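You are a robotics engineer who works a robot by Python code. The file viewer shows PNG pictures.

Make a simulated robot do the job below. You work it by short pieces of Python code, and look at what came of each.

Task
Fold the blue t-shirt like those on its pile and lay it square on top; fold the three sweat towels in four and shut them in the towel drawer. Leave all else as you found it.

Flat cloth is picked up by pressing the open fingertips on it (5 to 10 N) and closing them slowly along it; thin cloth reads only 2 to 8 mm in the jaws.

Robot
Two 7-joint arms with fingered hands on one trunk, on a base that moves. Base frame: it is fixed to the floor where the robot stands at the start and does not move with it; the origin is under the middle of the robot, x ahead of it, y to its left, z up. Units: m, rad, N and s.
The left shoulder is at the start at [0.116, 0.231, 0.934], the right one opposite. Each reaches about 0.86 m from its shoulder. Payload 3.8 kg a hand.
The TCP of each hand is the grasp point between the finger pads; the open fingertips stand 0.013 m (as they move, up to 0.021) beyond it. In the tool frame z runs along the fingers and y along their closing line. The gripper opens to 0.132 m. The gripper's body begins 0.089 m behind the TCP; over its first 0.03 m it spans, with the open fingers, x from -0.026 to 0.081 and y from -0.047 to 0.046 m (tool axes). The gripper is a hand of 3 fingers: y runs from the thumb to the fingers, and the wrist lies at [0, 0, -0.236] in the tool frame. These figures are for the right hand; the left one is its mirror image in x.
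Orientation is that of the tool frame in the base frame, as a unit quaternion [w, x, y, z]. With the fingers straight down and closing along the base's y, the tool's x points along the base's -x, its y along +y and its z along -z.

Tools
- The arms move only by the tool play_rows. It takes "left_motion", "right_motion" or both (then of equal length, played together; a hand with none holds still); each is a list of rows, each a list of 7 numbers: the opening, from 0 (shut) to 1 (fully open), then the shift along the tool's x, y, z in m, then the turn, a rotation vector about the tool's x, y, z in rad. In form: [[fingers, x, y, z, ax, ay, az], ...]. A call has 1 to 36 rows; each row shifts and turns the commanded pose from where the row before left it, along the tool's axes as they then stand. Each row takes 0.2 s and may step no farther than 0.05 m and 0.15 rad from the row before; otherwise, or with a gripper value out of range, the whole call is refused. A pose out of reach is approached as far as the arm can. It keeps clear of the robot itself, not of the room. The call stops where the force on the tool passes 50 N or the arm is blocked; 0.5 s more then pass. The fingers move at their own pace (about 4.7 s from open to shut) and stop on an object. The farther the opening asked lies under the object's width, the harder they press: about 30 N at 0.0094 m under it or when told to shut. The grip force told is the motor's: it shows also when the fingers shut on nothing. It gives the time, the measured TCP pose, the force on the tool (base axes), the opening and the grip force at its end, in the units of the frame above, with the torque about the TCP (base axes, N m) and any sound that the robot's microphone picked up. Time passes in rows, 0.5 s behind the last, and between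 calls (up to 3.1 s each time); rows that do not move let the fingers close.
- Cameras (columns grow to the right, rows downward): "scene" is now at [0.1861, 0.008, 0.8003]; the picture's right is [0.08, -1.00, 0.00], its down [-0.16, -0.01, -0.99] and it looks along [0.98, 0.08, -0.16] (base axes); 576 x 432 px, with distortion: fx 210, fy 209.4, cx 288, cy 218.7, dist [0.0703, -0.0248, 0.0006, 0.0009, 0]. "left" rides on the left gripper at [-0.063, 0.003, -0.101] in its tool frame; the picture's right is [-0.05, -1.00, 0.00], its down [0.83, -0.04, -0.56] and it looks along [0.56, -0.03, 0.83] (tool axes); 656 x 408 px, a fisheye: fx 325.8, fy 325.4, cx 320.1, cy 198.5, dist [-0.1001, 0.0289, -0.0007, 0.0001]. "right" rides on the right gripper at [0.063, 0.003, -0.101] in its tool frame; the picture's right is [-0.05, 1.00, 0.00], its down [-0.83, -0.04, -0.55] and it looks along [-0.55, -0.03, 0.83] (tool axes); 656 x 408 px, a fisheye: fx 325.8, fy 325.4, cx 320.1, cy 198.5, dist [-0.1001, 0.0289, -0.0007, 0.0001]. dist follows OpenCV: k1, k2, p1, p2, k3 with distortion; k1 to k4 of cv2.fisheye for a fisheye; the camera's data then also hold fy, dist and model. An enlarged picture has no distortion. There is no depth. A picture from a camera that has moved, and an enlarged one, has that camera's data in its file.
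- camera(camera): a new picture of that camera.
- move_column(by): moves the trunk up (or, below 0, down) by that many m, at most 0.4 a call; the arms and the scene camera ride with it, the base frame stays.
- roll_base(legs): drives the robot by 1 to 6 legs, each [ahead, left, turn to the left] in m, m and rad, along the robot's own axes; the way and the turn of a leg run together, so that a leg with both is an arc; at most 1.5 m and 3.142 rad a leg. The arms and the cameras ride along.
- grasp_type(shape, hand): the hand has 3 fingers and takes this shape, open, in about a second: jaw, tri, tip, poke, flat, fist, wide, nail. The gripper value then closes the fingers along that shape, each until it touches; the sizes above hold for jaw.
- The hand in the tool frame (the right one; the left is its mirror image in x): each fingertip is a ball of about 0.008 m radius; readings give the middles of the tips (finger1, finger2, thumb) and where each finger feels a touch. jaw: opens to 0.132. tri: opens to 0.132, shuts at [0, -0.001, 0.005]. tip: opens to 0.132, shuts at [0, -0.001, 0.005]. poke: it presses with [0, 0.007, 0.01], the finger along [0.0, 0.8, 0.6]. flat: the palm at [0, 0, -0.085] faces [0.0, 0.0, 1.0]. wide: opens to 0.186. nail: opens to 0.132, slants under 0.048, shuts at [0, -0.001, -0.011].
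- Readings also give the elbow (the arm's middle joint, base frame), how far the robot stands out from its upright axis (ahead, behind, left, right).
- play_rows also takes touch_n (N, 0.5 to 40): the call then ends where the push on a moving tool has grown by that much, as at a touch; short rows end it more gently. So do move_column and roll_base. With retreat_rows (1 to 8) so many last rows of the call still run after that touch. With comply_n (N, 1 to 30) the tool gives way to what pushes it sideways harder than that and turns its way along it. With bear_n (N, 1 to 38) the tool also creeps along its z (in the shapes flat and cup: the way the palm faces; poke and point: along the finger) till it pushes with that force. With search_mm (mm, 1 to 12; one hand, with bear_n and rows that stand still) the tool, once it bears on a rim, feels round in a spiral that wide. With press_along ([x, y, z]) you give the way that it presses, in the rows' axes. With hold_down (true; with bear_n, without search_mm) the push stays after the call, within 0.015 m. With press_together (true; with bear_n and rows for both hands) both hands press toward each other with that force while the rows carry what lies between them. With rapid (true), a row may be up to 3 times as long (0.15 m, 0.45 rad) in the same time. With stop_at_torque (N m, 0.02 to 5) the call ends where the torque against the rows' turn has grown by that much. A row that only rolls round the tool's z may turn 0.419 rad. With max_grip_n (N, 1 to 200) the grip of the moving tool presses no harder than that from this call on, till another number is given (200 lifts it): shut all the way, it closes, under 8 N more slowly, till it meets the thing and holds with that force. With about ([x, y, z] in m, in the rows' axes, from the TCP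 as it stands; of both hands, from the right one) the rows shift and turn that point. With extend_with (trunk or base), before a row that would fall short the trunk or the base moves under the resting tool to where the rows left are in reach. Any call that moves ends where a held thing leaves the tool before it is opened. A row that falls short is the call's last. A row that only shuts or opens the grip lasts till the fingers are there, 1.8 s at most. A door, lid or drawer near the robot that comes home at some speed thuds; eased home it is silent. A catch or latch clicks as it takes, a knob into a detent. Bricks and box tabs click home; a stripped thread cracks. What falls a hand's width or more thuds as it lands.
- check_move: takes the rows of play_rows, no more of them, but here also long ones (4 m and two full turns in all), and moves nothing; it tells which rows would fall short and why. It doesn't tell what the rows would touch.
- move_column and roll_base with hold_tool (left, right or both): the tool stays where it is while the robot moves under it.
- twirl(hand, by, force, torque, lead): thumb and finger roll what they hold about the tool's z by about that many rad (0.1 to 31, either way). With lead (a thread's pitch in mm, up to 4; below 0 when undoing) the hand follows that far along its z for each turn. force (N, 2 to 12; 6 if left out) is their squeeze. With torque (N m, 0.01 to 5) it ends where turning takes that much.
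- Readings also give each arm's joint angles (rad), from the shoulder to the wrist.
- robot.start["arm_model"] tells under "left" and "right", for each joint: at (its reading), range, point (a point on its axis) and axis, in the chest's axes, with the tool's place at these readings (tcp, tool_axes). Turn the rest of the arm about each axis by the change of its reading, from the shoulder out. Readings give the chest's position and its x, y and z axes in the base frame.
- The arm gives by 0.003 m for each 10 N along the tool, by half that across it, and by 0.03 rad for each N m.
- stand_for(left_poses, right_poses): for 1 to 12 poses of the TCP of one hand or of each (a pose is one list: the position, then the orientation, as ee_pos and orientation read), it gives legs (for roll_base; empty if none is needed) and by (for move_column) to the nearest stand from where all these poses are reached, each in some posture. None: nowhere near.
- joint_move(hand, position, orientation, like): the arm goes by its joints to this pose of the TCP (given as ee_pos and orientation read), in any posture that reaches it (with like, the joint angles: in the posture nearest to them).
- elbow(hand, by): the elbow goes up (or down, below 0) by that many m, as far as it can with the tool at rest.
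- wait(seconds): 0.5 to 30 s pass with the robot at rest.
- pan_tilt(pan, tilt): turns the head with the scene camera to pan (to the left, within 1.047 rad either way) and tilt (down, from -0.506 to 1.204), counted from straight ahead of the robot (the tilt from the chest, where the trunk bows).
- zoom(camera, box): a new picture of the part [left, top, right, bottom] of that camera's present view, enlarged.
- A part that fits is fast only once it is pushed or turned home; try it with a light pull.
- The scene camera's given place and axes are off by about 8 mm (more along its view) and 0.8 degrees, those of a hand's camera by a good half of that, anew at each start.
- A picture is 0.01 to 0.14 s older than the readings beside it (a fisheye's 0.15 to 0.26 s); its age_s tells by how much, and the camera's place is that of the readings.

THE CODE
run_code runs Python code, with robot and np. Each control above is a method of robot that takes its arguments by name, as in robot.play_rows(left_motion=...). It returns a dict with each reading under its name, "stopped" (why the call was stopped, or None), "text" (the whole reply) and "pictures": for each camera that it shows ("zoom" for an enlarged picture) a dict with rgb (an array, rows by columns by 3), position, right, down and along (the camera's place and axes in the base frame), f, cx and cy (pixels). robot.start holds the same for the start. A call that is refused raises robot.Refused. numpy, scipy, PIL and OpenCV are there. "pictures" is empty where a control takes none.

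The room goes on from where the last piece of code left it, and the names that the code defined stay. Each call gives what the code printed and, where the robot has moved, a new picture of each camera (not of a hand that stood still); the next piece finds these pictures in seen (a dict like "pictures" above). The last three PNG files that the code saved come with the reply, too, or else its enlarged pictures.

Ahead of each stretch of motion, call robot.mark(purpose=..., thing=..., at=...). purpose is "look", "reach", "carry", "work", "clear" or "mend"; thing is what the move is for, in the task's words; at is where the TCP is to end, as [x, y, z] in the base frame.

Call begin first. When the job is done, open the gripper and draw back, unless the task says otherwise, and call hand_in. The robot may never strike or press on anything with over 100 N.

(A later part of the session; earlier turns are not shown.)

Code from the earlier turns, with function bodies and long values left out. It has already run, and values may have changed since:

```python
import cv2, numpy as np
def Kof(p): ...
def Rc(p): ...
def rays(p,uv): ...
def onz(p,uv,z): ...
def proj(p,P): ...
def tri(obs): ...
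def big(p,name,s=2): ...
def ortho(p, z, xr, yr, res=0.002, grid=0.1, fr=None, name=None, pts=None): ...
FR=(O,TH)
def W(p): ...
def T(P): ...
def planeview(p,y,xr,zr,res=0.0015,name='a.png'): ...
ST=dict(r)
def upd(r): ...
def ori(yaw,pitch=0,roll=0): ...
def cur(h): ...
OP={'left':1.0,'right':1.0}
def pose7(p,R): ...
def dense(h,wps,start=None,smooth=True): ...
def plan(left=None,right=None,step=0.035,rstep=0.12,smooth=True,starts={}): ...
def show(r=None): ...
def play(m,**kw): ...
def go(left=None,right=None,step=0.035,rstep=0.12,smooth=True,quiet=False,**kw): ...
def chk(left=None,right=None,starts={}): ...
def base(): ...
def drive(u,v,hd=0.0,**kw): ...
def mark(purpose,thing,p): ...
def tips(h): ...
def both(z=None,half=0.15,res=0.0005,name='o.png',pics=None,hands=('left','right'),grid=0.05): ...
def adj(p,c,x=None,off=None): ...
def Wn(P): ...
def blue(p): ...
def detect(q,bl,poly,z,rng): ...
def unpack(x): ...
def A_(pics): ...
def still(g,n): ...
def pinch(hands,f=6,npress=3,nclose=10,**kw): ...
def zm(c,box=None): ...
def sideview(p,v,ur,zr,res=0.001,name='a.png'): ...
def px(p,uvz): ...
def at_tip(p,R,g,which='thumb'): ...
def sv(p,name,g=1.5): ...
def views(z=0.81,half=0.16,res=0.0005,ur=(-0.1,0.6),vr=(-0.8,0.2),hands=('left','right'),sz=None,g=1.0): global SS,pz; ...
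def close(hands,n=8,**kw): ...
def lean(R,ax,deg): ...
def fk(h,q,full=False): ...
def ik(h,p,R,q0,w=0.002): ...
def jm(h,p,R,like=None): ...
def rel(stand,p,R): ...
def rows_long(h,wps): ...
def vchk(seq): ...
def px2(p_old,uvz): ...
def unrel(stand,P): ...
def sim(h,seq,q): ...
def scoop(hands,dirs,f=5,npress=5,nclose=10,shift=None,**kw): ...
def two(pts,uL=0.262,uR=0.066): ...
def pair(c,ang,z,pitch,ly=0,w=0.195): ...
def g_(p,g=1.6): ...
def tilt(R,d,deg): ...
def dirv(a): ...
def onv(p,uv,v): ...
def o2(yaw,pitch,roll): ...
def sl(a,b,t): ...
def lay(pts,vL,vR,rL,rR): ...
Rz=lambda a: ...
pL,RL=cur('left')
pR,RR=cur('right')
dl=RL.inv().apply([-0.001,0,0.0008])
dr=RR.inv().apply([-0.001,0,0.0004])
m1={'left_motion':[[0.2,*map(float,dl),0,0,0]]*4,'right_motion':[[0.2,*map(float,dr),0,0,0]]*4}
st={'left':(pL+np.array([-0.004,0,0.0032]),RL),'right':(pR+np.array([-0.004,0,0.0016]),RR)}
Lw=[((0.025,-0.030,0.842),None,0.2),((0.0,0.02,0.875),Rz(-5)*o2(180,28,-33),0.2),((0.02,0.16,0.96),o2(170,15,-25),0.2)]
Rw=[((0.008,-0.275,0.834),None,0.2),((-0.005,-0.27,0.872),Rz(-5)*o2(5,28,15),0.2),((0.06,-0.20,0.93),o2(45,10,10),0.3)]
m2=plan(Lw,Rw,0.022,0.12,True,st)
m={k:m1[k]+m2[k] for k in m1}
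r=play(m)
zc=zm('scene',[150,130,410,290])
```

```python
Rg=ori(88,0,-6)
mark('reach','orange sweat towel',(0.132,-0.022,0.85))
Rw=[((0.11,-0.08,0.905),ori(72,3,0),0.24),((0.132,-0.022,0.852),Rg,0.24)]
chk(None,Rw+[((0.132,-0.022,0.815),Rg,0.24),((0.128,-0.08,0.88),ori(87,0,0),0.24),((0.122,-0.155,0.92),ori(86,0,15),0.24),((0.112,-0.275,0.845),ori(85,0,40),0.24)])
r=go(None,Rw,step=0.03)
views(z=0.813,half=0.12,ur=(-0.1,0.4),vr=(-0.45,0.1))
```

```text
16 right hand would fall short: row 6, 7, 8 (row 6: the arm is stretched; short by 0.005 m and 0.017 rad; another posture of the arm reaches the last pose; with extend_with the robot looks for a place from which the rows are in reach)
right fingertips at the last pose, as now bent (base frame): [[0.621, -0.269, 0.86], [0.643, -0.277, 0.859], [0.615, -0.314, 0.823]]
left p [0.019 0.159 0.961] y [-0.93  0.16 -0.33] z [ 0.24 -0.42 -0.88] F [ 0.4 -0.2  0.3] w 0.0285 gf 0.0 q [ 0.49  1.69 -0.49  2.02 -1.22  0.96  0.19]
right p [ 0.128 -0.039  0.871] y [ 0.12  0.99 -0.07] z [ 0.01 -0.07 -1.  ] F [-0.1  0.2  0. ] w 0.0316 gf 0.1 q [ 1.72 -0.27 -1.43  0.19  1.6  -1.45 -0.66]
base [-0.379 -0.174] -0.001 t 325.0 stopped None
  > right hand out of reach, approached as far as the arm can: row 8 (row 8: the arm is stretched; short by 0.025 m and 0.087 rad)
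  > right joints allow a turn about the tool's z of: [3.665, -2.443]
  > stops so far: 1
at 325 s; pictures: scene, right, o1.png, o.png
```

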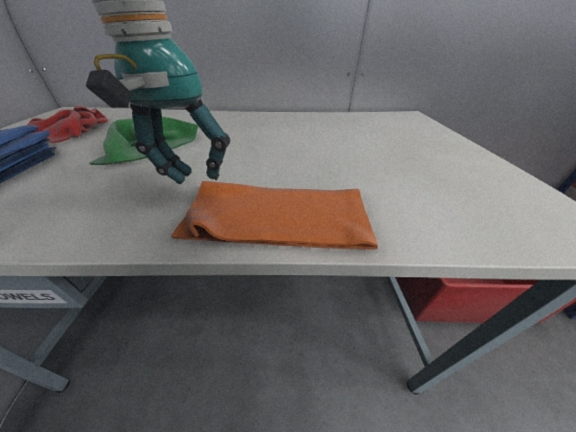

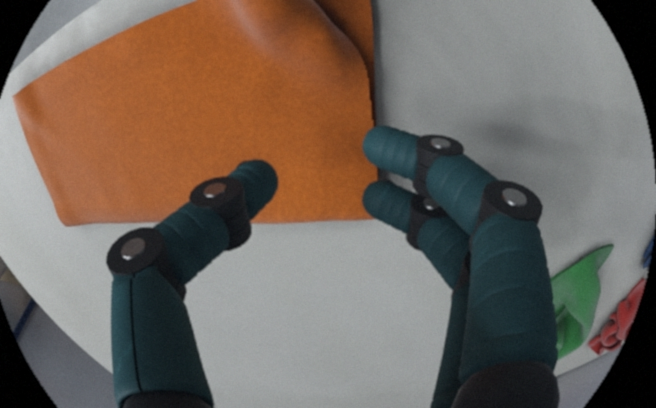

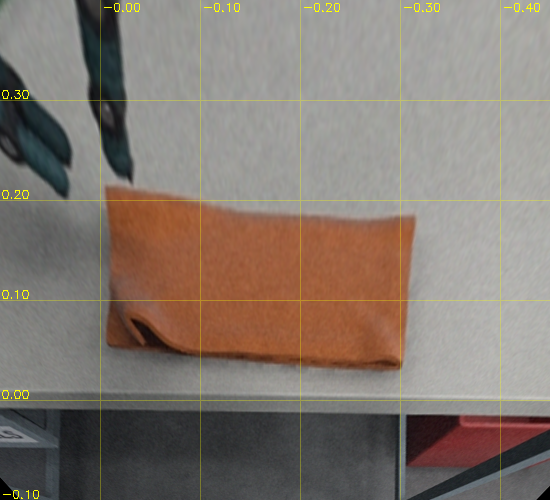

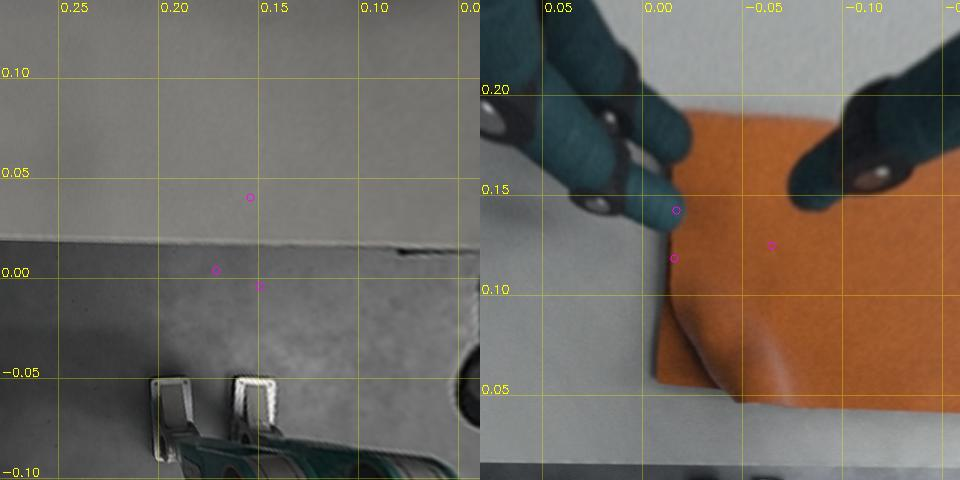

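```python
st=(-0.32,-0.09,0)
print(vchk([(st,None,((0.132,-0.022,0.852),Rg)),(st,None,((0.132,-0.022,0.815),Rg)),(st,None,((0.128,-0.08,0.88),ori(87,0,0))),(st,None,((0.122,-0.155,0.92),ori(86,0,15))),(st,None,((0.112,-0.275,0.845),ori(85,0,40))),(st,None,((0.108,-0.33,0.845),ori(85,0,40)))]))
```

```text
every row is in reach
at 325 s; pictures: scene
```

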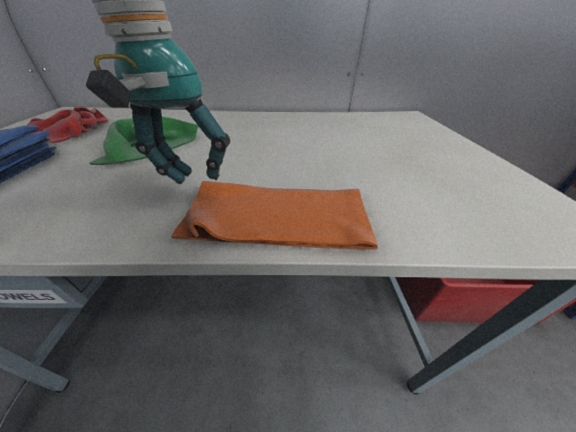

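```python
r=drive(-0.32,-0.09,0.0,hold_tool='right')
```

```text
left p [0.076 0.242 0.961] y [-0.93  0.16 -0.33] z [ 0.24 -0.42 -0.88] F [ 0.4 -0.4  0.4] w 0.0285 gf 0.0 q [ 0.49  1.7  -0.49  2.02 -1.22  0.96  0.19]
right p [ 0.127 -0.04   0.871] y [ 0.12  0.99 -0.07] z [ 0.02 -0.07 -1.  ] F [ 0.   0.  -0.1] w 0.0316 gf 0.1 q [ 1.63  0.32 -1.48  1.33  1.52 -1.41 -0.11]
base [-0.322 -0.094] 0.0 t 328.4 stopped None
  > stops so far: 1
at 328 s; pictures: scene, left
```

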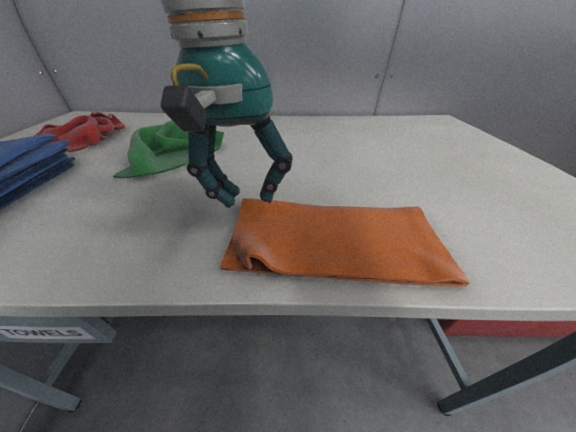

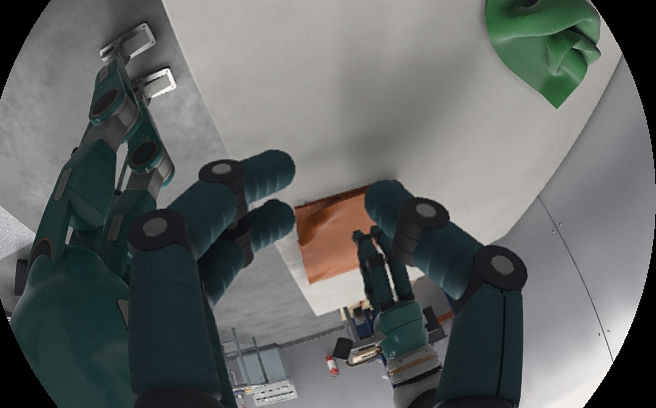

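```python
views(z=0.812,half=0.12,ur=(-0.1,0.4),vr=(-0.45,0.1),hands=('right',))
```

```text
at 328 s; pictures: o1.png, o.png
```

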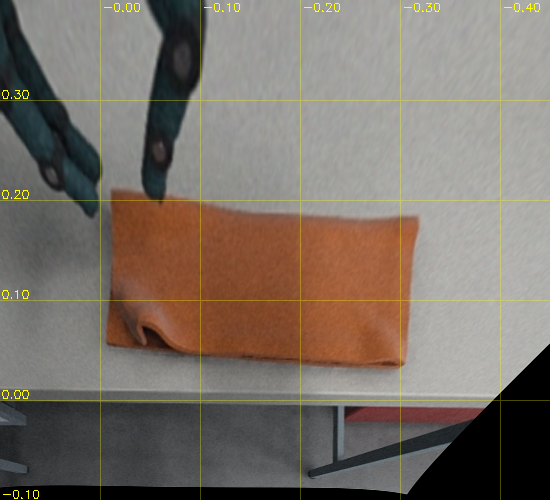

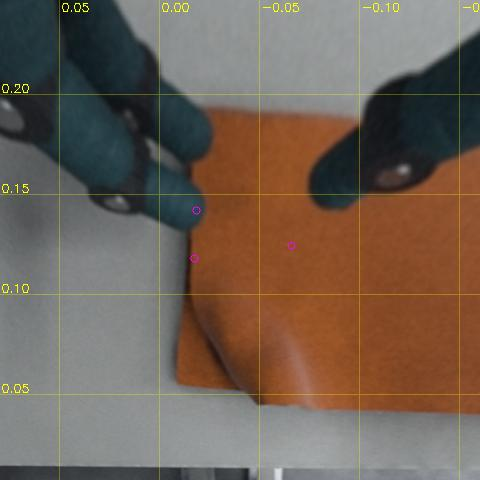

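```python
Rg=ori(86,0,-6)
mark('reach','orange sweat towel',(0.130,-0.026,0.816))
r=go(None,[((0.130,-0.027,0.845),Rg,0.24),((0.130,-0.026,0.821),Rg,0.24)],step=0.015)
r=scoop(['right'],[(-0.07,-1,0)],f=6,npress=4,nclose=9,shift=0.008,max_grip_n=18)
print(tips('right'))
z=zm('scene',[170,150,330,290]); sv(z,'a.png',1.3)
```

```text
left p [0.076 0.243 0.961] y [-0.93  0.16 -0.33] z [ 0.24 -0.42 -0.88] F [ 0.3 -0.1  0.5] w 0.0285 gf 0.1 q [ 0.49  1.7  -0.49  2.02 -1.22  0.96  0.19]
right p [ 0.13  -0.026  0.821] y [ 0.07  0.99 -0.11] z [ 0.   -0.11 -0.99] F [0.1 0.5 0.1] w 0.0316 gf 0.0 q [ 1.57  0.18 -1.52  1.13  1.49 -1.39 -0.22]
base [-0.321 -0.093] 0.0 t 329.5 stopped None
  > right joints allow a turn about the tool's z of: [3.142, -2.618]
  > stops so far: 1
left p [0.076 0.243 0.961] y [-0.93  0.16 -0.33] z [ 0.24 -0.42 -0.88] F [ 0.5 -0.2  0.4] w 0.0285 gf 0.2 q [ 0.49  1.7  -0.49  2.02 -1.22  0.96  0.19]
right p [ 0.13  -0.034  0.812] y [ 0.07  0.99 -0.11] z [ 0.01 -0.11 -0.99] F [0.7 1.6 6.4] w 0.0117 gf 17.6 q [ 1.55  0.2  -1.53  1.15  1.47 -1.38 -0.22]
base [-0.321 -0.093] 0.0 t 333.7 stopped None
  > left_mean force: [0.42, -0.25, 0.4]
  > right_mean force: [1.26, 1.12, 5.77]
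  > right joints allow a turn about the tool's z of: [3.316, -2.793]
  > stops so far: 1
[[ 0.1187 -0.0234  0.8068]
 [ 0.1428 -0.024   0.8077]
 [ 0.1282 -0.0427  0.8123]]
at 334 s; pictures: scene, right, a.png
```

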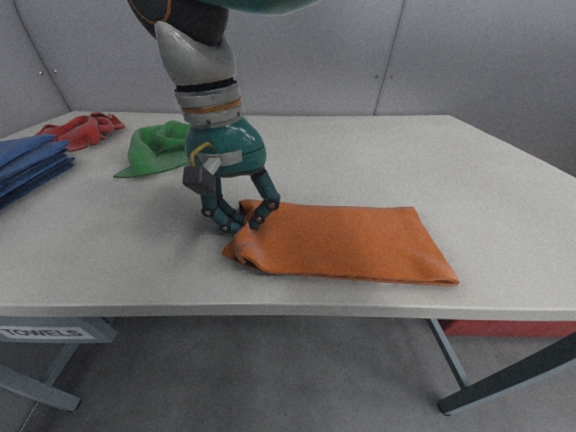

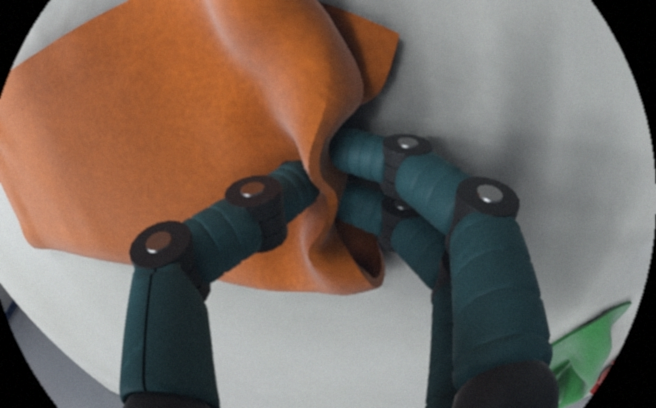

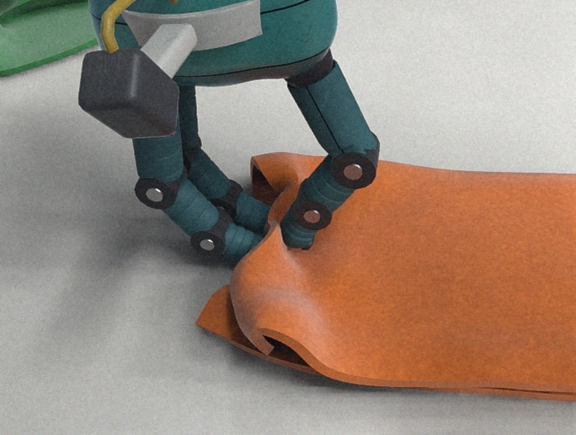

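```python
z=zm('right',[240,80,440,280]); sv(z,'a.png',1.5)
pl=A_(robot.camera(camera='left')['pictures'])['left']
c=proj(pl,W((0.13,-0.03,0.815)))[0]; print(c)
z=zm('left',[int(c[0]-55),int(c[1]-55),int(c[0]+55),int(c[1]+55)]); sv(z,'b.png',1.6)
z=zm('scene',[200,190,280,270]); sv(z,'c.png',1.5)
```

```text
[350.8052 207.3006]
at 334 s; pictures: a.png, b.png, c.png
```

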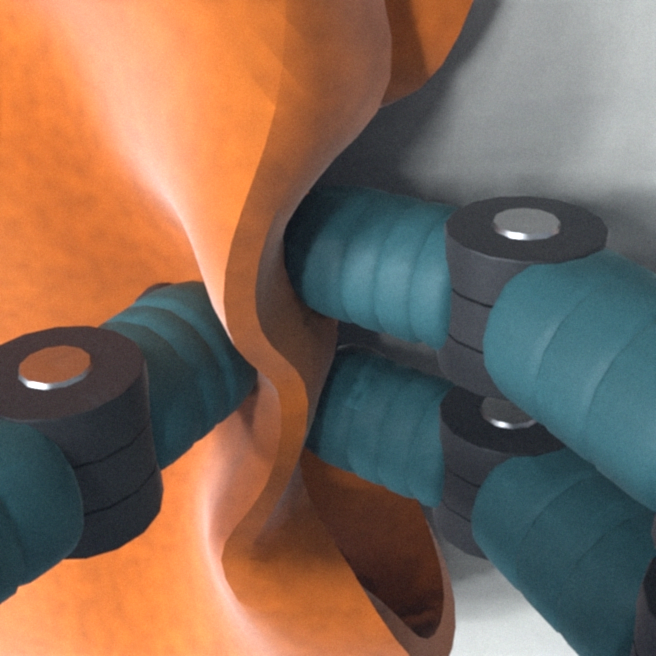

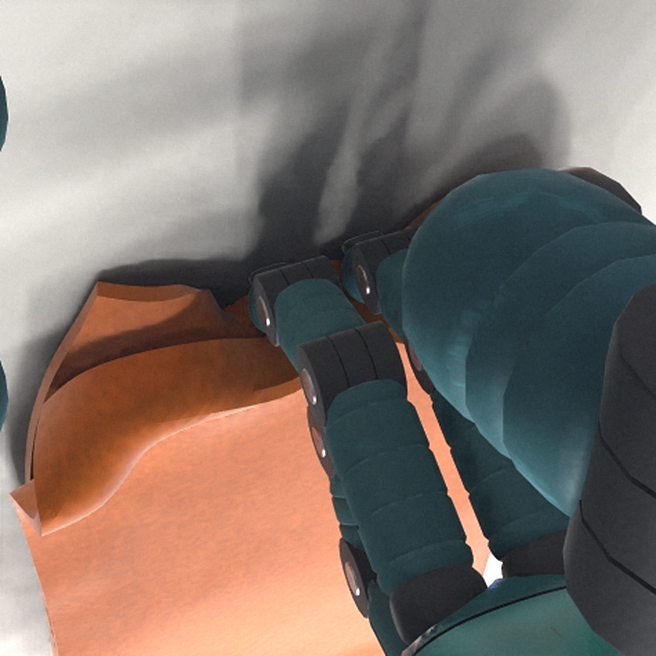

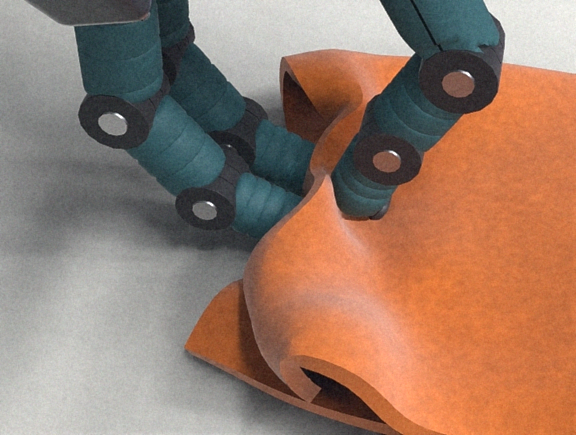

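```python
mark('work','orange sweat towel',(0.124,-0.11,0.895))
r=go(None,[((0.129,-0.048,0.845),ori(86,0,-6),0),((0.124,-0.11,0.895),ori(86,0,3),0)],step=0.015)
z=zm('scene',[210,130,430,300]); sv(z,'a.png',1.3)
pl=A_(robot.camera(camera='left')['pictures'])['left']
c=proj(pl,W((0.13,-0.11,0.85)))[0]; print(c)
z=zm('left',[int(c[0]-75),int(c[1]-75),int(c[0]+75),int(c[1]+75)]); sv(z,'b.png',1.6)
```

```text
left p [0.076 0.242 0.96 ] y [-0.93  0.16 -0.33] z [ 0.24 -0.42 -0.88] F [ 0.5 -0.3  0.3] w 0.0285 gf 0.1 q [ 0.49  1.7  -0.48  2.02 -1.21  0.96  0.19]
right p [ 0.124 -0.112  0.892] y [0.07 1.   0.05] z [-0.    0.05 -1.  ] F [ 0.1  0.  -0.3] w 0.0113 gf 18.1 q [ 1.56  0.62 -1.41  1.61  1.54 -1.36 -0.2 ]
base [-0.321 -0.093] 0.0 t 335.7 stopped None
  > right joints allow a turn about the tool's z of: [3.142, -2.793]
  > stops so far: 1
[360.7075 252.5831]
at 336 s; pictures: scene, right, a.png, b.png
```

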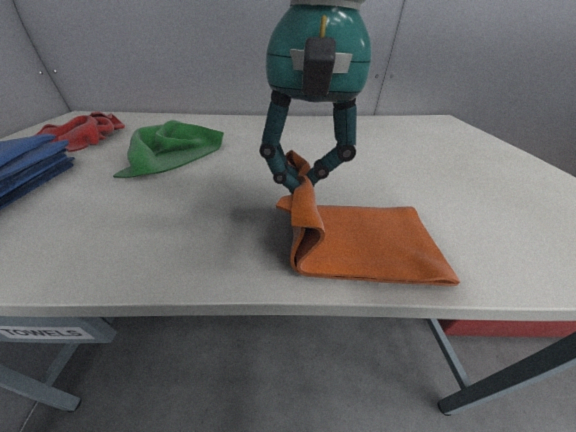

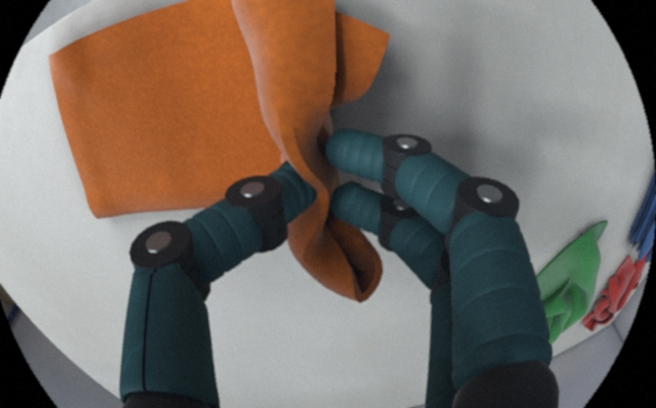

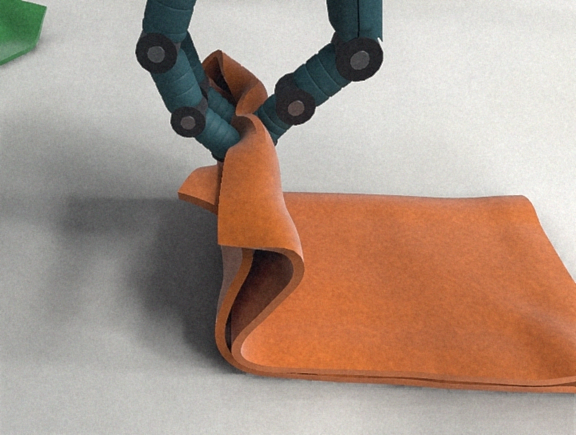

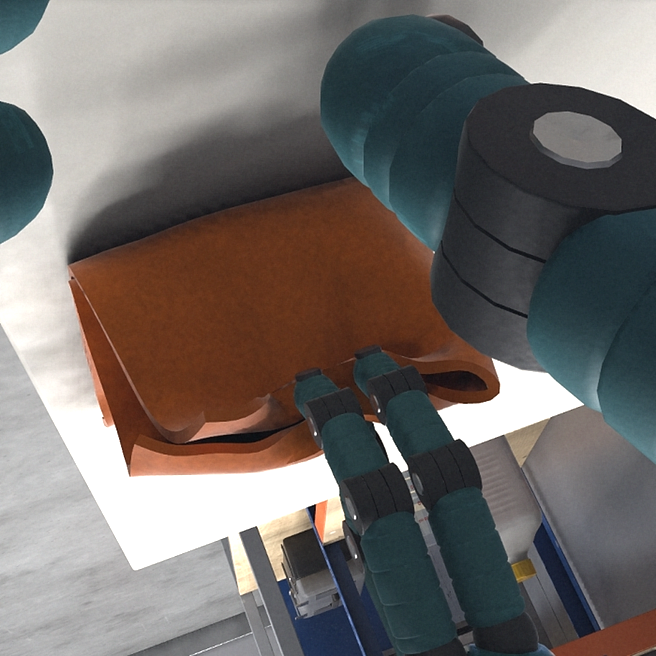

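```python
ps=A_(seen)['scene']
a=T(onz(ps,(458.5,282),0.811)); b=T(onz(ps,(415,207),0.814)); print(a,b)
mid=(np.ravel(a)+np.ravel(b))/2; print(mid)
tgt=np.array([mid[0]+0.006,mid[1]+0.018,0.843]); print(tgt)
Rw=[((0.120,-0.16,0.905),ori(86,0,15),0),((0.116,-0.225,0.882),ori(86,0,30),0),(tgt,ori(86,0,42),0)]
chk(None,Rw)
```

```text
[[ 0.0351 -0.29    0.811 ]] [[ 0.1744 -0.3047  0.814 ]]
[ 0.1048 -0.2974  0.8125]
[ 0.1108 -0.2794  0.843 ]
5 every row is in reach
right fingertips at the last pose, as now bent (base frame): [[0.612, -0.285, 0.847], [0.635, -0.292, 0.847], [0.618, -0.303, 0.837]]
at 336 s; pictures: scene
```

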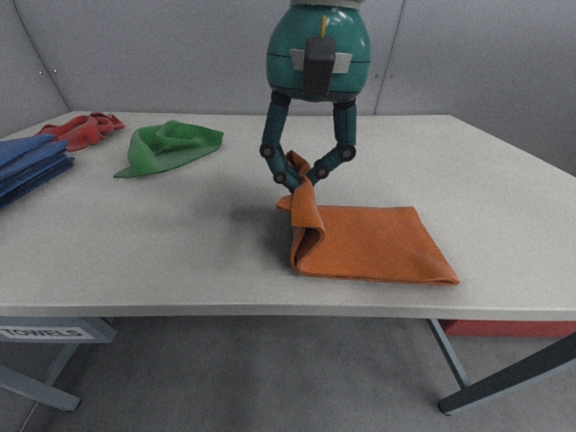

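```python
mark('work','orange sweat towel',tgt)
r=go(None,Rw,step=0.018)
z=zm('scene',[280,150,520,330]); sv(z,'a.png',1.3)
views(z=0.815,half=0.14,ur=(-0.1,0.4),vr=(-0.45,0.1),hands=('right',))
```

```text
left p [0.076 0.243 0.96 ] y [-0.93  0.16 -0.33] z [ 0.24 -0.42 -0.88] F [ 0.3 -0.   0.3] w 0.0285 gf 0.0 q [ 0.49  1.7  -0.49  2.02 -1.22  0.96  0.19]
right p [ 0.111 -0.279  0.843] y [0.07 0.74 0.67] z [ 0.    0.67 -0.74] F [-0.2  0.4  0.4] w 0.0086 gf 18.2 q [ 0.89  1.19 -1.06  1.69  2.04 -0.9  -1.16]
base [-0.321 -0.093] 0.0 t 338.6 stopped None
  > right joints allow a turn about the tool's z of: [4.712, -1.92]
  > stops so far: 1
at 339 s; pictures: scene, right, a.png, o1.png, o.png
```

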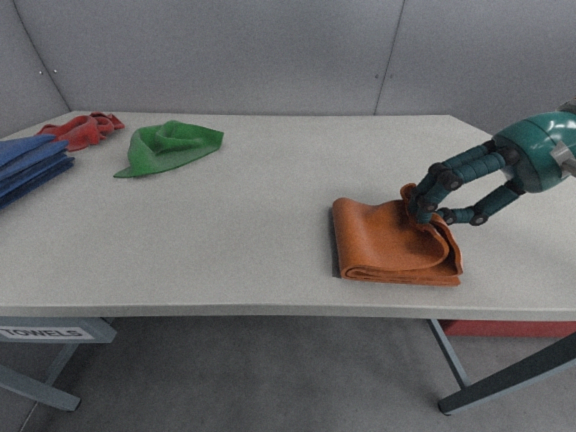

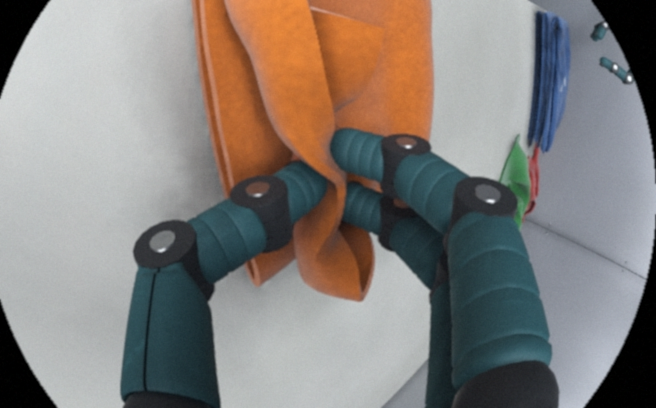

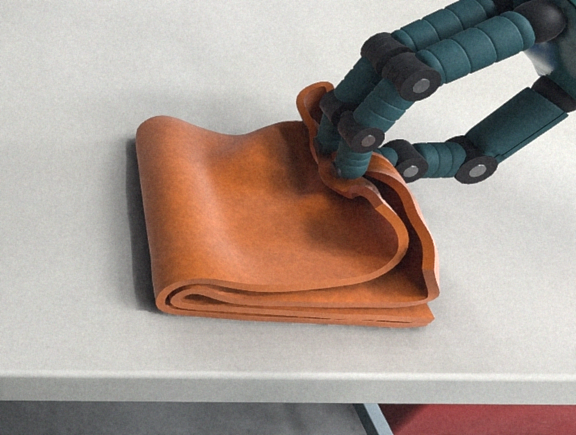

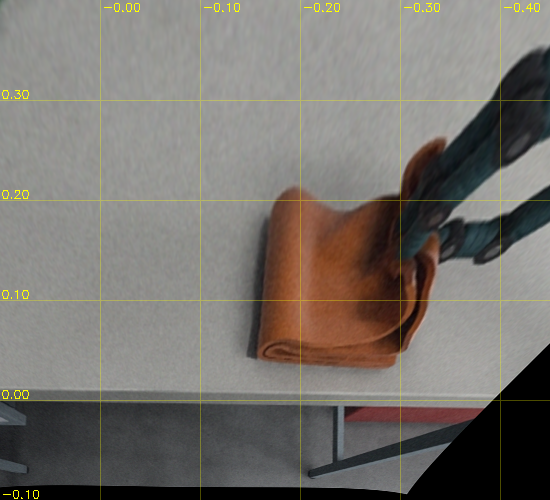

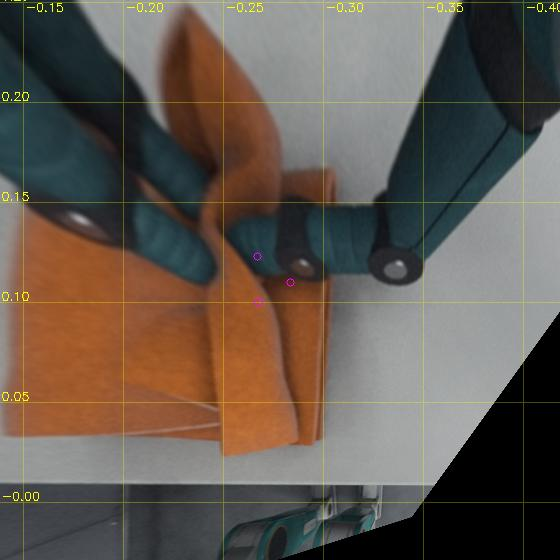

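```python
Rw=[((0.110,-0.294,0.847),ori(86,0,66),0)]
chk(None,Rw+[((0.106,-0.35,0.85),ori(86,0,60),0.2)])
mark('work','orange sweat towel',Rw[0][0])
r=go(None,Rw,step=0.01,rstep=0.09)
z=zm('scene',[300,150,560,330]); sv(z,'a.png',1.3)
print(tips('right'))
```

```text
5 every row is in reach
right fingertips at the last pose, as now bent (base frame): [[0.588, -0.353, 0.857], [0.611, -0.36, 0.856], [0.595, -0.368, 0.843]]
left p [0.076 0.243 0.961] y [-0.93  0.16 -0.33] z [ 0.24 -0.42 -0.88] F [ 0.2 -0.   0.3] w 0.0285 gf 0.1 q [ 0.49  1.7  -0.48  2.02 -1.21  0.96  0.19]
right p [ 0.11  -0.293  0.847] y [0.07 0.4  0.91] z [-0.    0.91 -0.41] F [-0.2  1.3 -0.3] w 0.0078 gf 18.1 q [ 0.65  1.08 -0.83  1.41  2.46 -1.09 -1.67]
base [-0.321 -0.093] 0.0 t 340.2 stopped None
  > right joints allow a turn about the tool's z of: [4.887, -1.571]
  > stops so far: 1
[[ 0.0994 -0.2838  0.8552]
 [ 0.1224 -0.2841  0.8543]
 [ 0.1095 -0.2953  0.8417]]
at 340 s; pictures: scene, right, a.png
```

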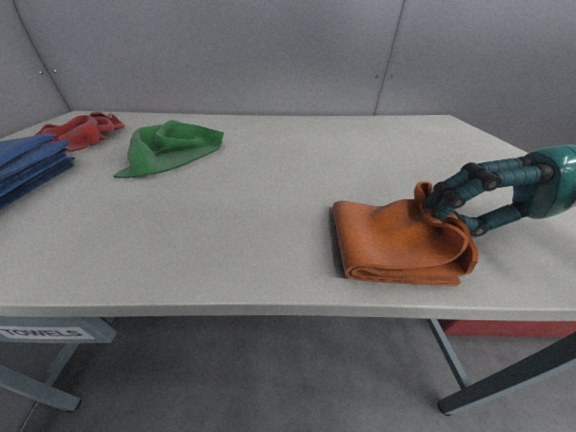

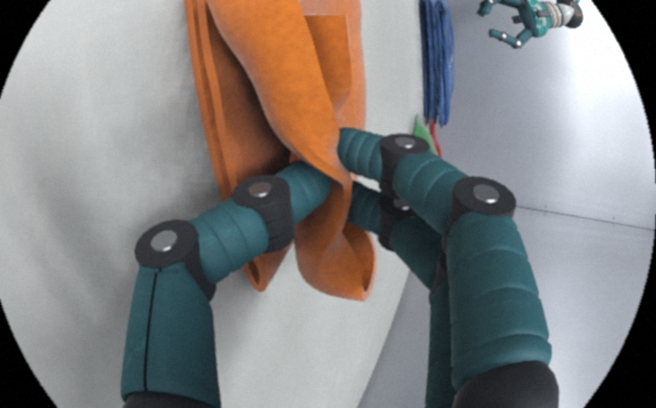

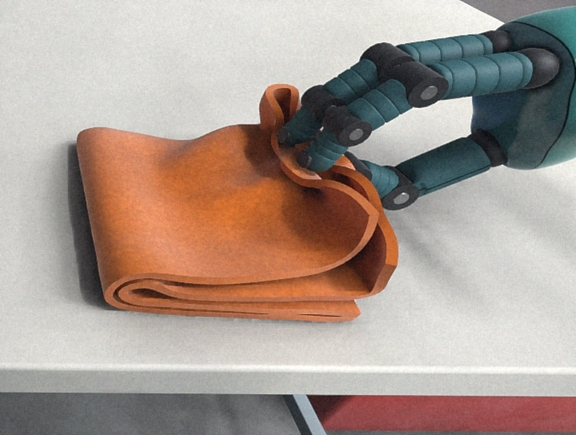

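```python
def onu(p,uv,u):
    d=rays(p,uv)[0]; o=np.array(p['position']); a=np.ravel(T(o)); b=np.ravel(T(o+d)); t=(u-a[0])/(b[0]-a[0]); return a+(b-a)*t
print(z['rgb'].shape)
def L(pts,u):
    P=np.array([onu(z,p,u) for p in pts]); print(np.round(P,3)); return np.linalg.norm(np.diff(P,axis=0),axis=1)
d=L([(358,317),(240,315),(135,311),(112,303),(110,290),(125,279),(170,278),(240,281),(320,268),(360,245),(376,212)],0.039); print(d,d.sum())
d=L([(355,303),(240,308),(150,305),(128,297),(150,290),(200,300),(300,299),(370,294),(390,265)],0.036); print(d,d.sum())
```

```text
(435, 576, 3)
[[ 0.039 -0.299  0.8  ]
 [ 0.039 -0.235  0.803]
 [ 0.039 -0.177  0.807]
 [ 0.039 -0.164  0.814]
 [ 0.039 -0.161  0.826]
 [ 0.039 -0.166  0.835]
 [ 0.039 -0.188  0.835]
 [ 0.039 -0.224  0.833]
 [ 0.039 -0.259  0.843]
 [ 0.039 -0.269  0.859]
 [ 0.039 -0.265  0.881]]
[0.0649 0.0573 0.0154 0.0117 0.0106 0.0219 0.0355 0.0364 0.0198 0.022 ] 0.2953937593372796
[[ 0.036 -0.287  0.818]
 [ 0.036 -0.229  0.814]
 [ 0.036 -0.182  0.817]
 [ 0.036 -0.169  0.824]
 [ 0.036 -0.179  0.83 ]
 [ 0.036 -0.206  0.821]
 [ 0.036 -0.257  0.821]
 [ 0.036 -0.29   0.825]
 [ 0.036 -0.287  0.848]]
[0.0577 0.0472 0.0145 0.0112 0.0287 0.0505 0.0337 0.0232] 0.2666692852260201
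at 340 s; pictures: none, as the robot has not moved
```

```python
mark('clear','orange sweat towel',(0.10,-0.40,0.90))
pR,RR=cur('right')
m1=[[0.16,0,0,0,0,0,0]]*3
OP['right']=0.16
m2=plan(None,[((0.108,-0.315,0.843),ori(86,0,60),0.16),((0.105,-0.355,0.838),ori(86,0,52),0.16),((0.10,-0.39,0.86),ori(80,0,42),0.16),((0.09,-0.42,0.93),ori(60,5,25),0.16)],0.018,0.12)
m={'right_motion':m1+m2['right_motion']}
print(robot.check_move(**m)['text'][:200])
r=play(m); show(r)
z=zm('scene',[300,150,560,330]); sv(z,'a.png',1.3)
```

```text
every row is in reach
right fingertips at the last pose, as now bent (base frame): [[0.56, -0.413, 0.931], [0.578, -0.429, 0.928], [0.557, -0.432, 0.928]]
left p [0.076 0.243 0.96 ] y [-0.93  0.16 -0.33] z [ 0.24 -0.42 -0.88] F [ 0.2 -0.   0. ] w 0.0285 gf 0.0 q [ 0.49  1.7  -0.48  2.02 -1.21  0.96  0.19]
right p [ 0.09  -0.421  0.93 ] y [0.5  0.77 0.41] z [ 0.09  0.42 -0.9 ] F [ 0.7  0.6 -0.6] w 0.0218 gf 0.0 q [ 0.94  1.6  -0.98  1.87  1.99 -1.06 -0.65]
base [-0.322 -0.093] 0.0 t 344.1 stopped None
  > right joints allow a turn about the tool's z of: [3.665, -2.269]
  > stops so far: 1
at 344 s; pictures: scene, right, a.png
```

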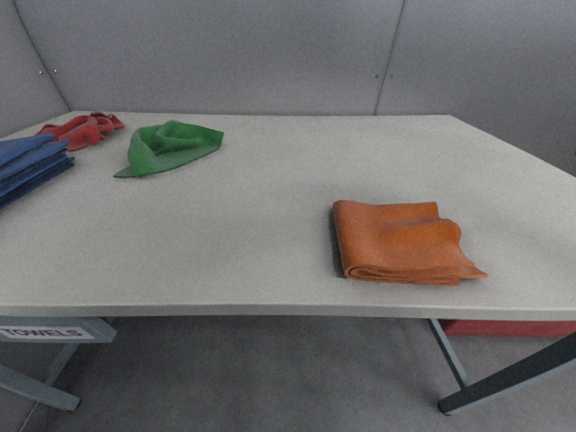

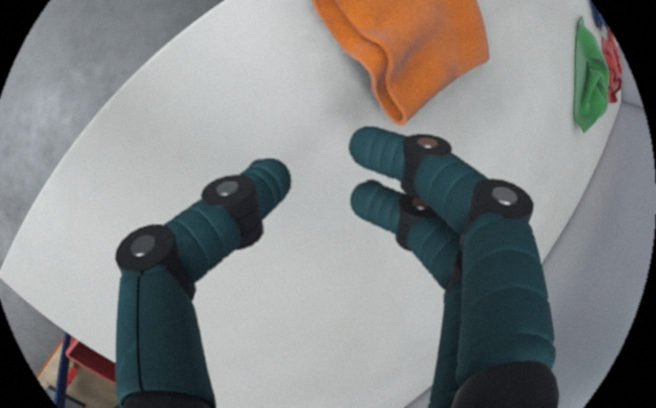

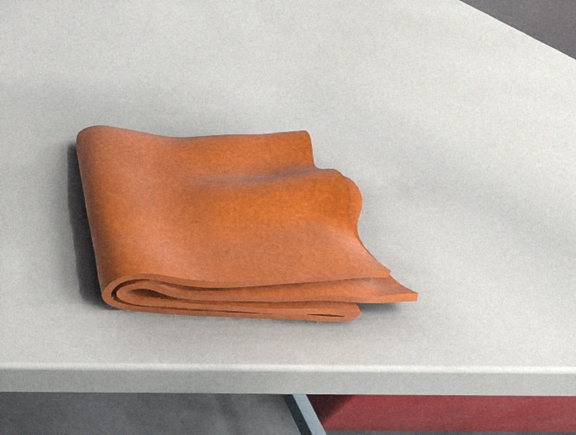

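```python
S=A_(robot.camera(camera='scene')['pictures'])
zr=zm('right',[280,0,520,160]); 
ortho(zr,0.818,(-0.02,0.26),(-0.40,-0.10),res=0.0005,fr=FR,name='o.png')
z2=zm('scene',[20,95,240,195]); sv(z2,'a.png',1.3)
zl=zm('left',[380,0,656,200]); sv(zl,'b.png',1.3)
```

```text
at 344 s; pictures: o.png, a.png, b.png
```

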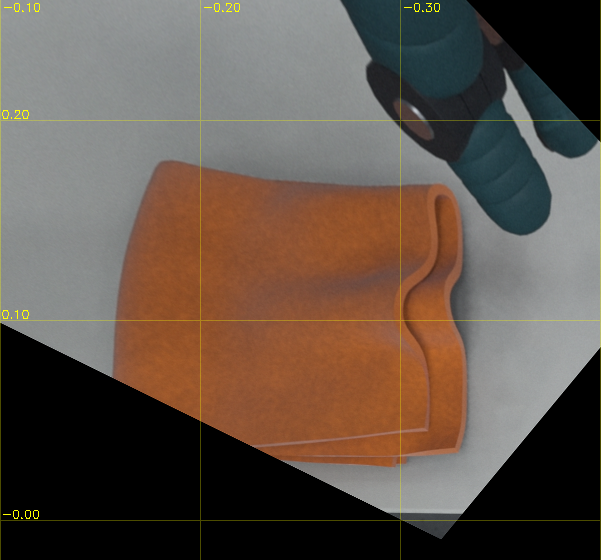

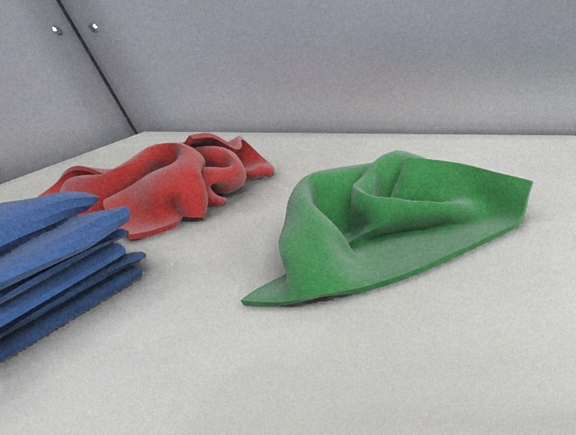

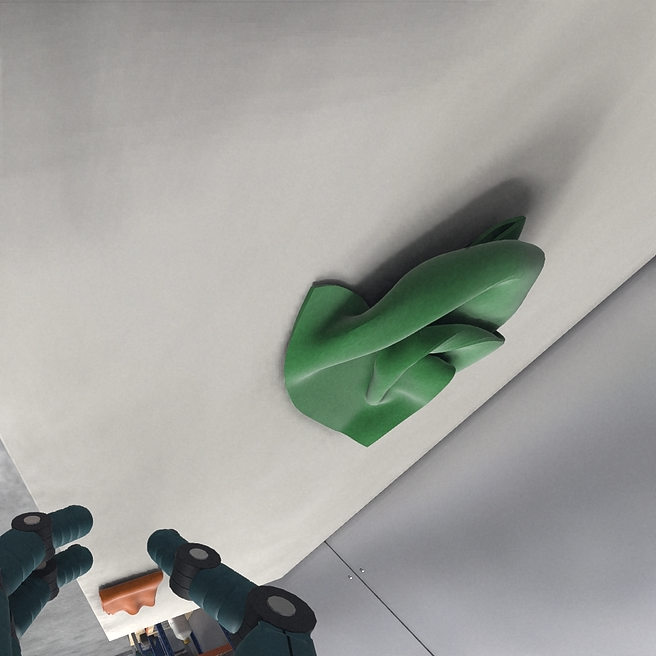

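```python
zR0=zm('scene',[30,95,130,170]); sv(zR0,'a.png',1.5)
zG0=zm('scene',[108,100,232,193]); sv(zG0,'b.png',1.5)
zGl=zm('left',[460,0,640,130]); sv(zGl,'c.png',1.5)
print(ST['stands out'])
```

```text
[0.46, 0.28, 0.63, 0.62]
at 344 s; pictures: a.png, b.png, c.png
```

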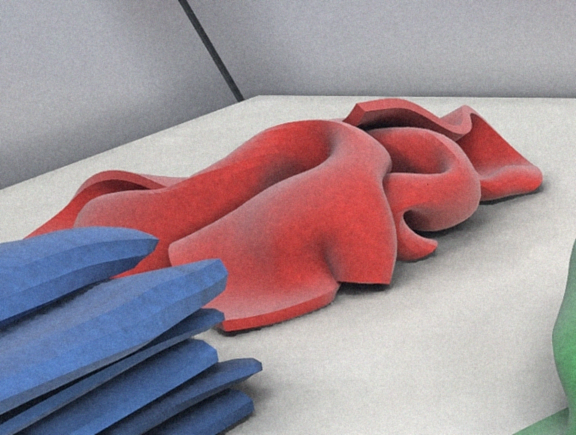

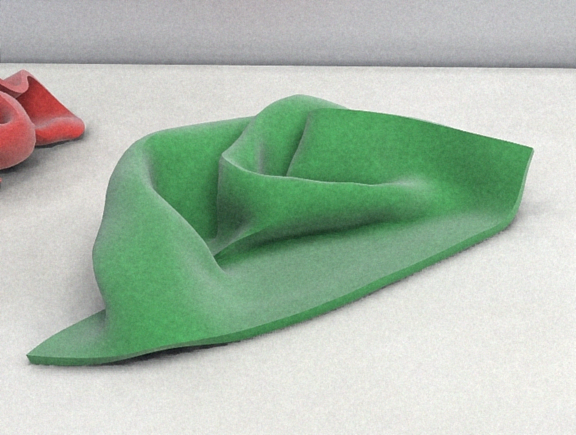

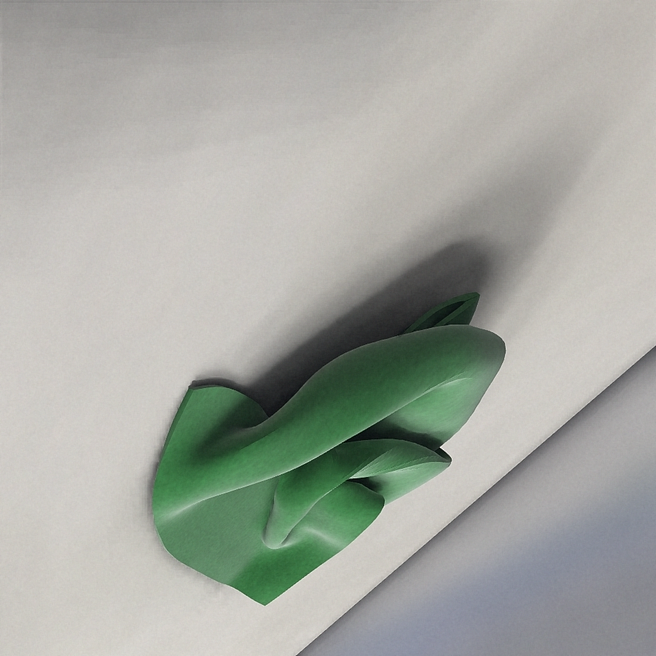

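```python
for uv in [(390,287),(222,330),(338,283),(543,185),(437,250)]:
    print(uv,np.round(T(onz(zR0,uv,0.806)),3))
q=ST['left_joint angles']; b0=(*base()[0],0)
st=(-0.20,0.20,0)
seq=[(b0,(0.18,0.20,0.97),o2(160,15,-15)),(b0,(0.30,0.165,0.97),o2(150,15,0)),(st,(0.422,0.458,0.97),o2(150,15,0)),(st,(0.44,0.43,0.82),o2(150,10,0))]
sim('left',seq,q)
print(vchk([(s,(p,R),None) for s,p,R in seq]))
print(ST['left_elbow'],T(ST['left_elbow']))
```

```text
(390, 287) [[0.448 0.39  0.806]]
(222, 330) [[0.402 0.43  0.806]]
(338, 283) [[0.452 0.416 0.806]]
(543, 185) [[0.584 0.397 0.806]]
(437, 250) [[0.492 0.396 0.806]]
left [ 0.99  1.3  -0.72  1.79 -1.59  1.32  0.28] err 0.000 0.00 elbow [-0.13  0.42  1.16]
left [ 1.36  0.9  -0.97  1.27 -1.87  1.48  0.09] err 0.000 0.00 elbow [-0.02  0.31  1.17]
left [ 1.37  0.89 -0.97  1.26 -1.87  1.48  0.09] err 0.000 0.00 elbow [0.1  0.61 1.17]
left [ 1.28  0.6  -1.06  0.84 -1.93  1.28 -0.06] err 0.000 0.00 elbow [0.12 0.53 1.1 ]
every row is in reach
[0.4821, 0.5161, 1.221] [-0.2468  0.466   1.221 ]
at 344 s; pictures: scene
```

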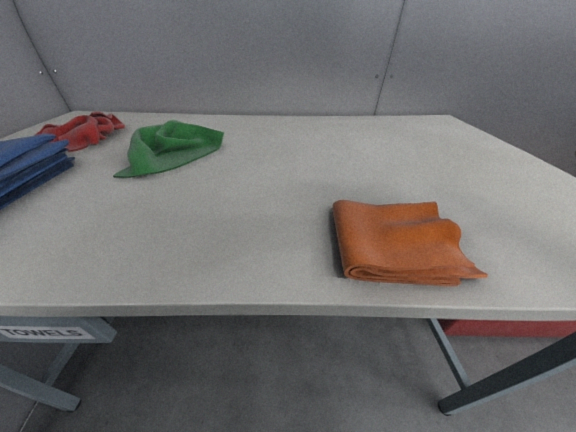

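```python
mark('reach','red sweat towel',(0.42,0.44,0.97))
r=go([((0.19,0.21,0.97),o2(160,15,-15),0.28),((0.30,0.18,0.97),o2(150,15,0),0.28)],None,step=0.035)
print(T(ST['left_elbow']),ST['stands out'])
zGl2=zm('left',[60,0,600,408]); sv(zGl2,'a.png',1.3)
```

```text
left p [0.299 0.18  0.97 ] y [-0.84  0.5  -0.22] z [ 0.25  0.   -0.97] F [-0.1  0.2  0.3] w 0.0378 gf 0.1 q [ 1.34  0.91 -0.92  1.25 -1.88  1.5   0.05]
right p [ 0.09 -0.42  0.93] y [0.5  0.77 0.41] z [ 0.08  0.42 -0.9 ] F [-0.   0.5  0.1] w 0.0218 gf 0.0 q [ 0.94  1.59 -0.98  1.86  1.99 -1.06 -0.66]
base [-0.322 -0.093] 0.0 t 346.1 stopped None
  > left joints allow a turn about the tool's z of: [2.967, -3.316]
  > stops so far: 1
[-0.0232  0.3181  1.1601] [0.67, 0.28, 0.48, 0.62]
at 346 s; pictures: scene, left, a.png
```

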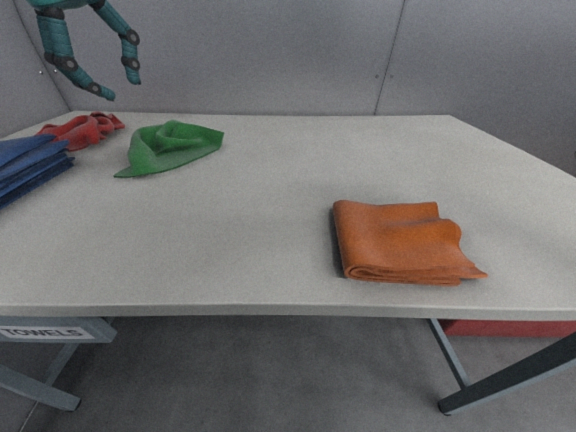

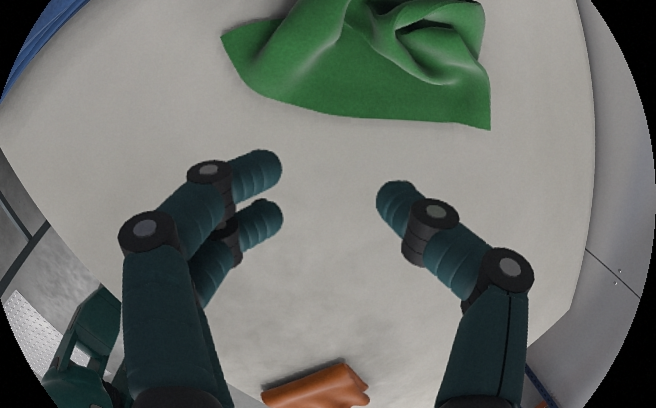

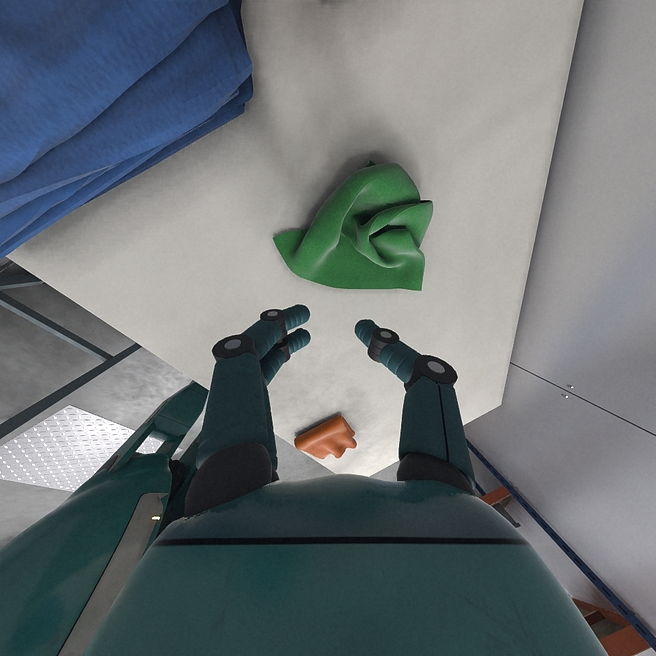

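```python
zGl3=zm('left',[200,0,520,150]); sv(zGl3,'b.png',1.4)
A,e=tri([(zG0,(28,357)),(zGl,(191,385)),(zGl2,(274,234))]); print(np.round(T(A),3),e)
B,e=tri([(zG0,(533,149)),(zGl,(265,604)),(zGl2,(422,291))]); print(np.round(T(B),3),e, np.linalg.norm(A-B))
r=drive(-0.20,0.17,0.0)
zL=zm('left',[100,0,560,300]); sv(zL,'a.png',1.3)
```

```text
[0.297 0.267 0.802] [array([-1.1, -2. ]), array([ 4.1, -9.2]), array([1. , 3.1])]
[0.477 0.072 0.834] [array([ 1.4, -1.7]), array([ 1.8, -1.7]), array([-0.8,  0.7])] 0.2673104394676758
left p [0.422 0.438 0.97 ] y [-0.84  0.5  -0.22] z [ 0.26 -0.   -0.97] F [ 0.2 -0.  -0.1] w 0.0378 gf 0.1 q [ 1.34  0.91 -0.92  1.25 -1.88  1.5   0.05]
right p [ 0.21  -0.162  0.93 ] y [0.5  0.77 0.41] z [ 0.09  0.42 -0.9 ] F [-0.   0.4  0. ] w 0.0218 gf 0.1 q [ 0.94  1.59 -0.98  1.86  1.99 -1.06 -0.66]
base [-0.201  0.169] -0.008 t 349.3 stopped None
  > stops so far: 1
at 349 s; pictures: scene, right, left, b.png, a.png
```

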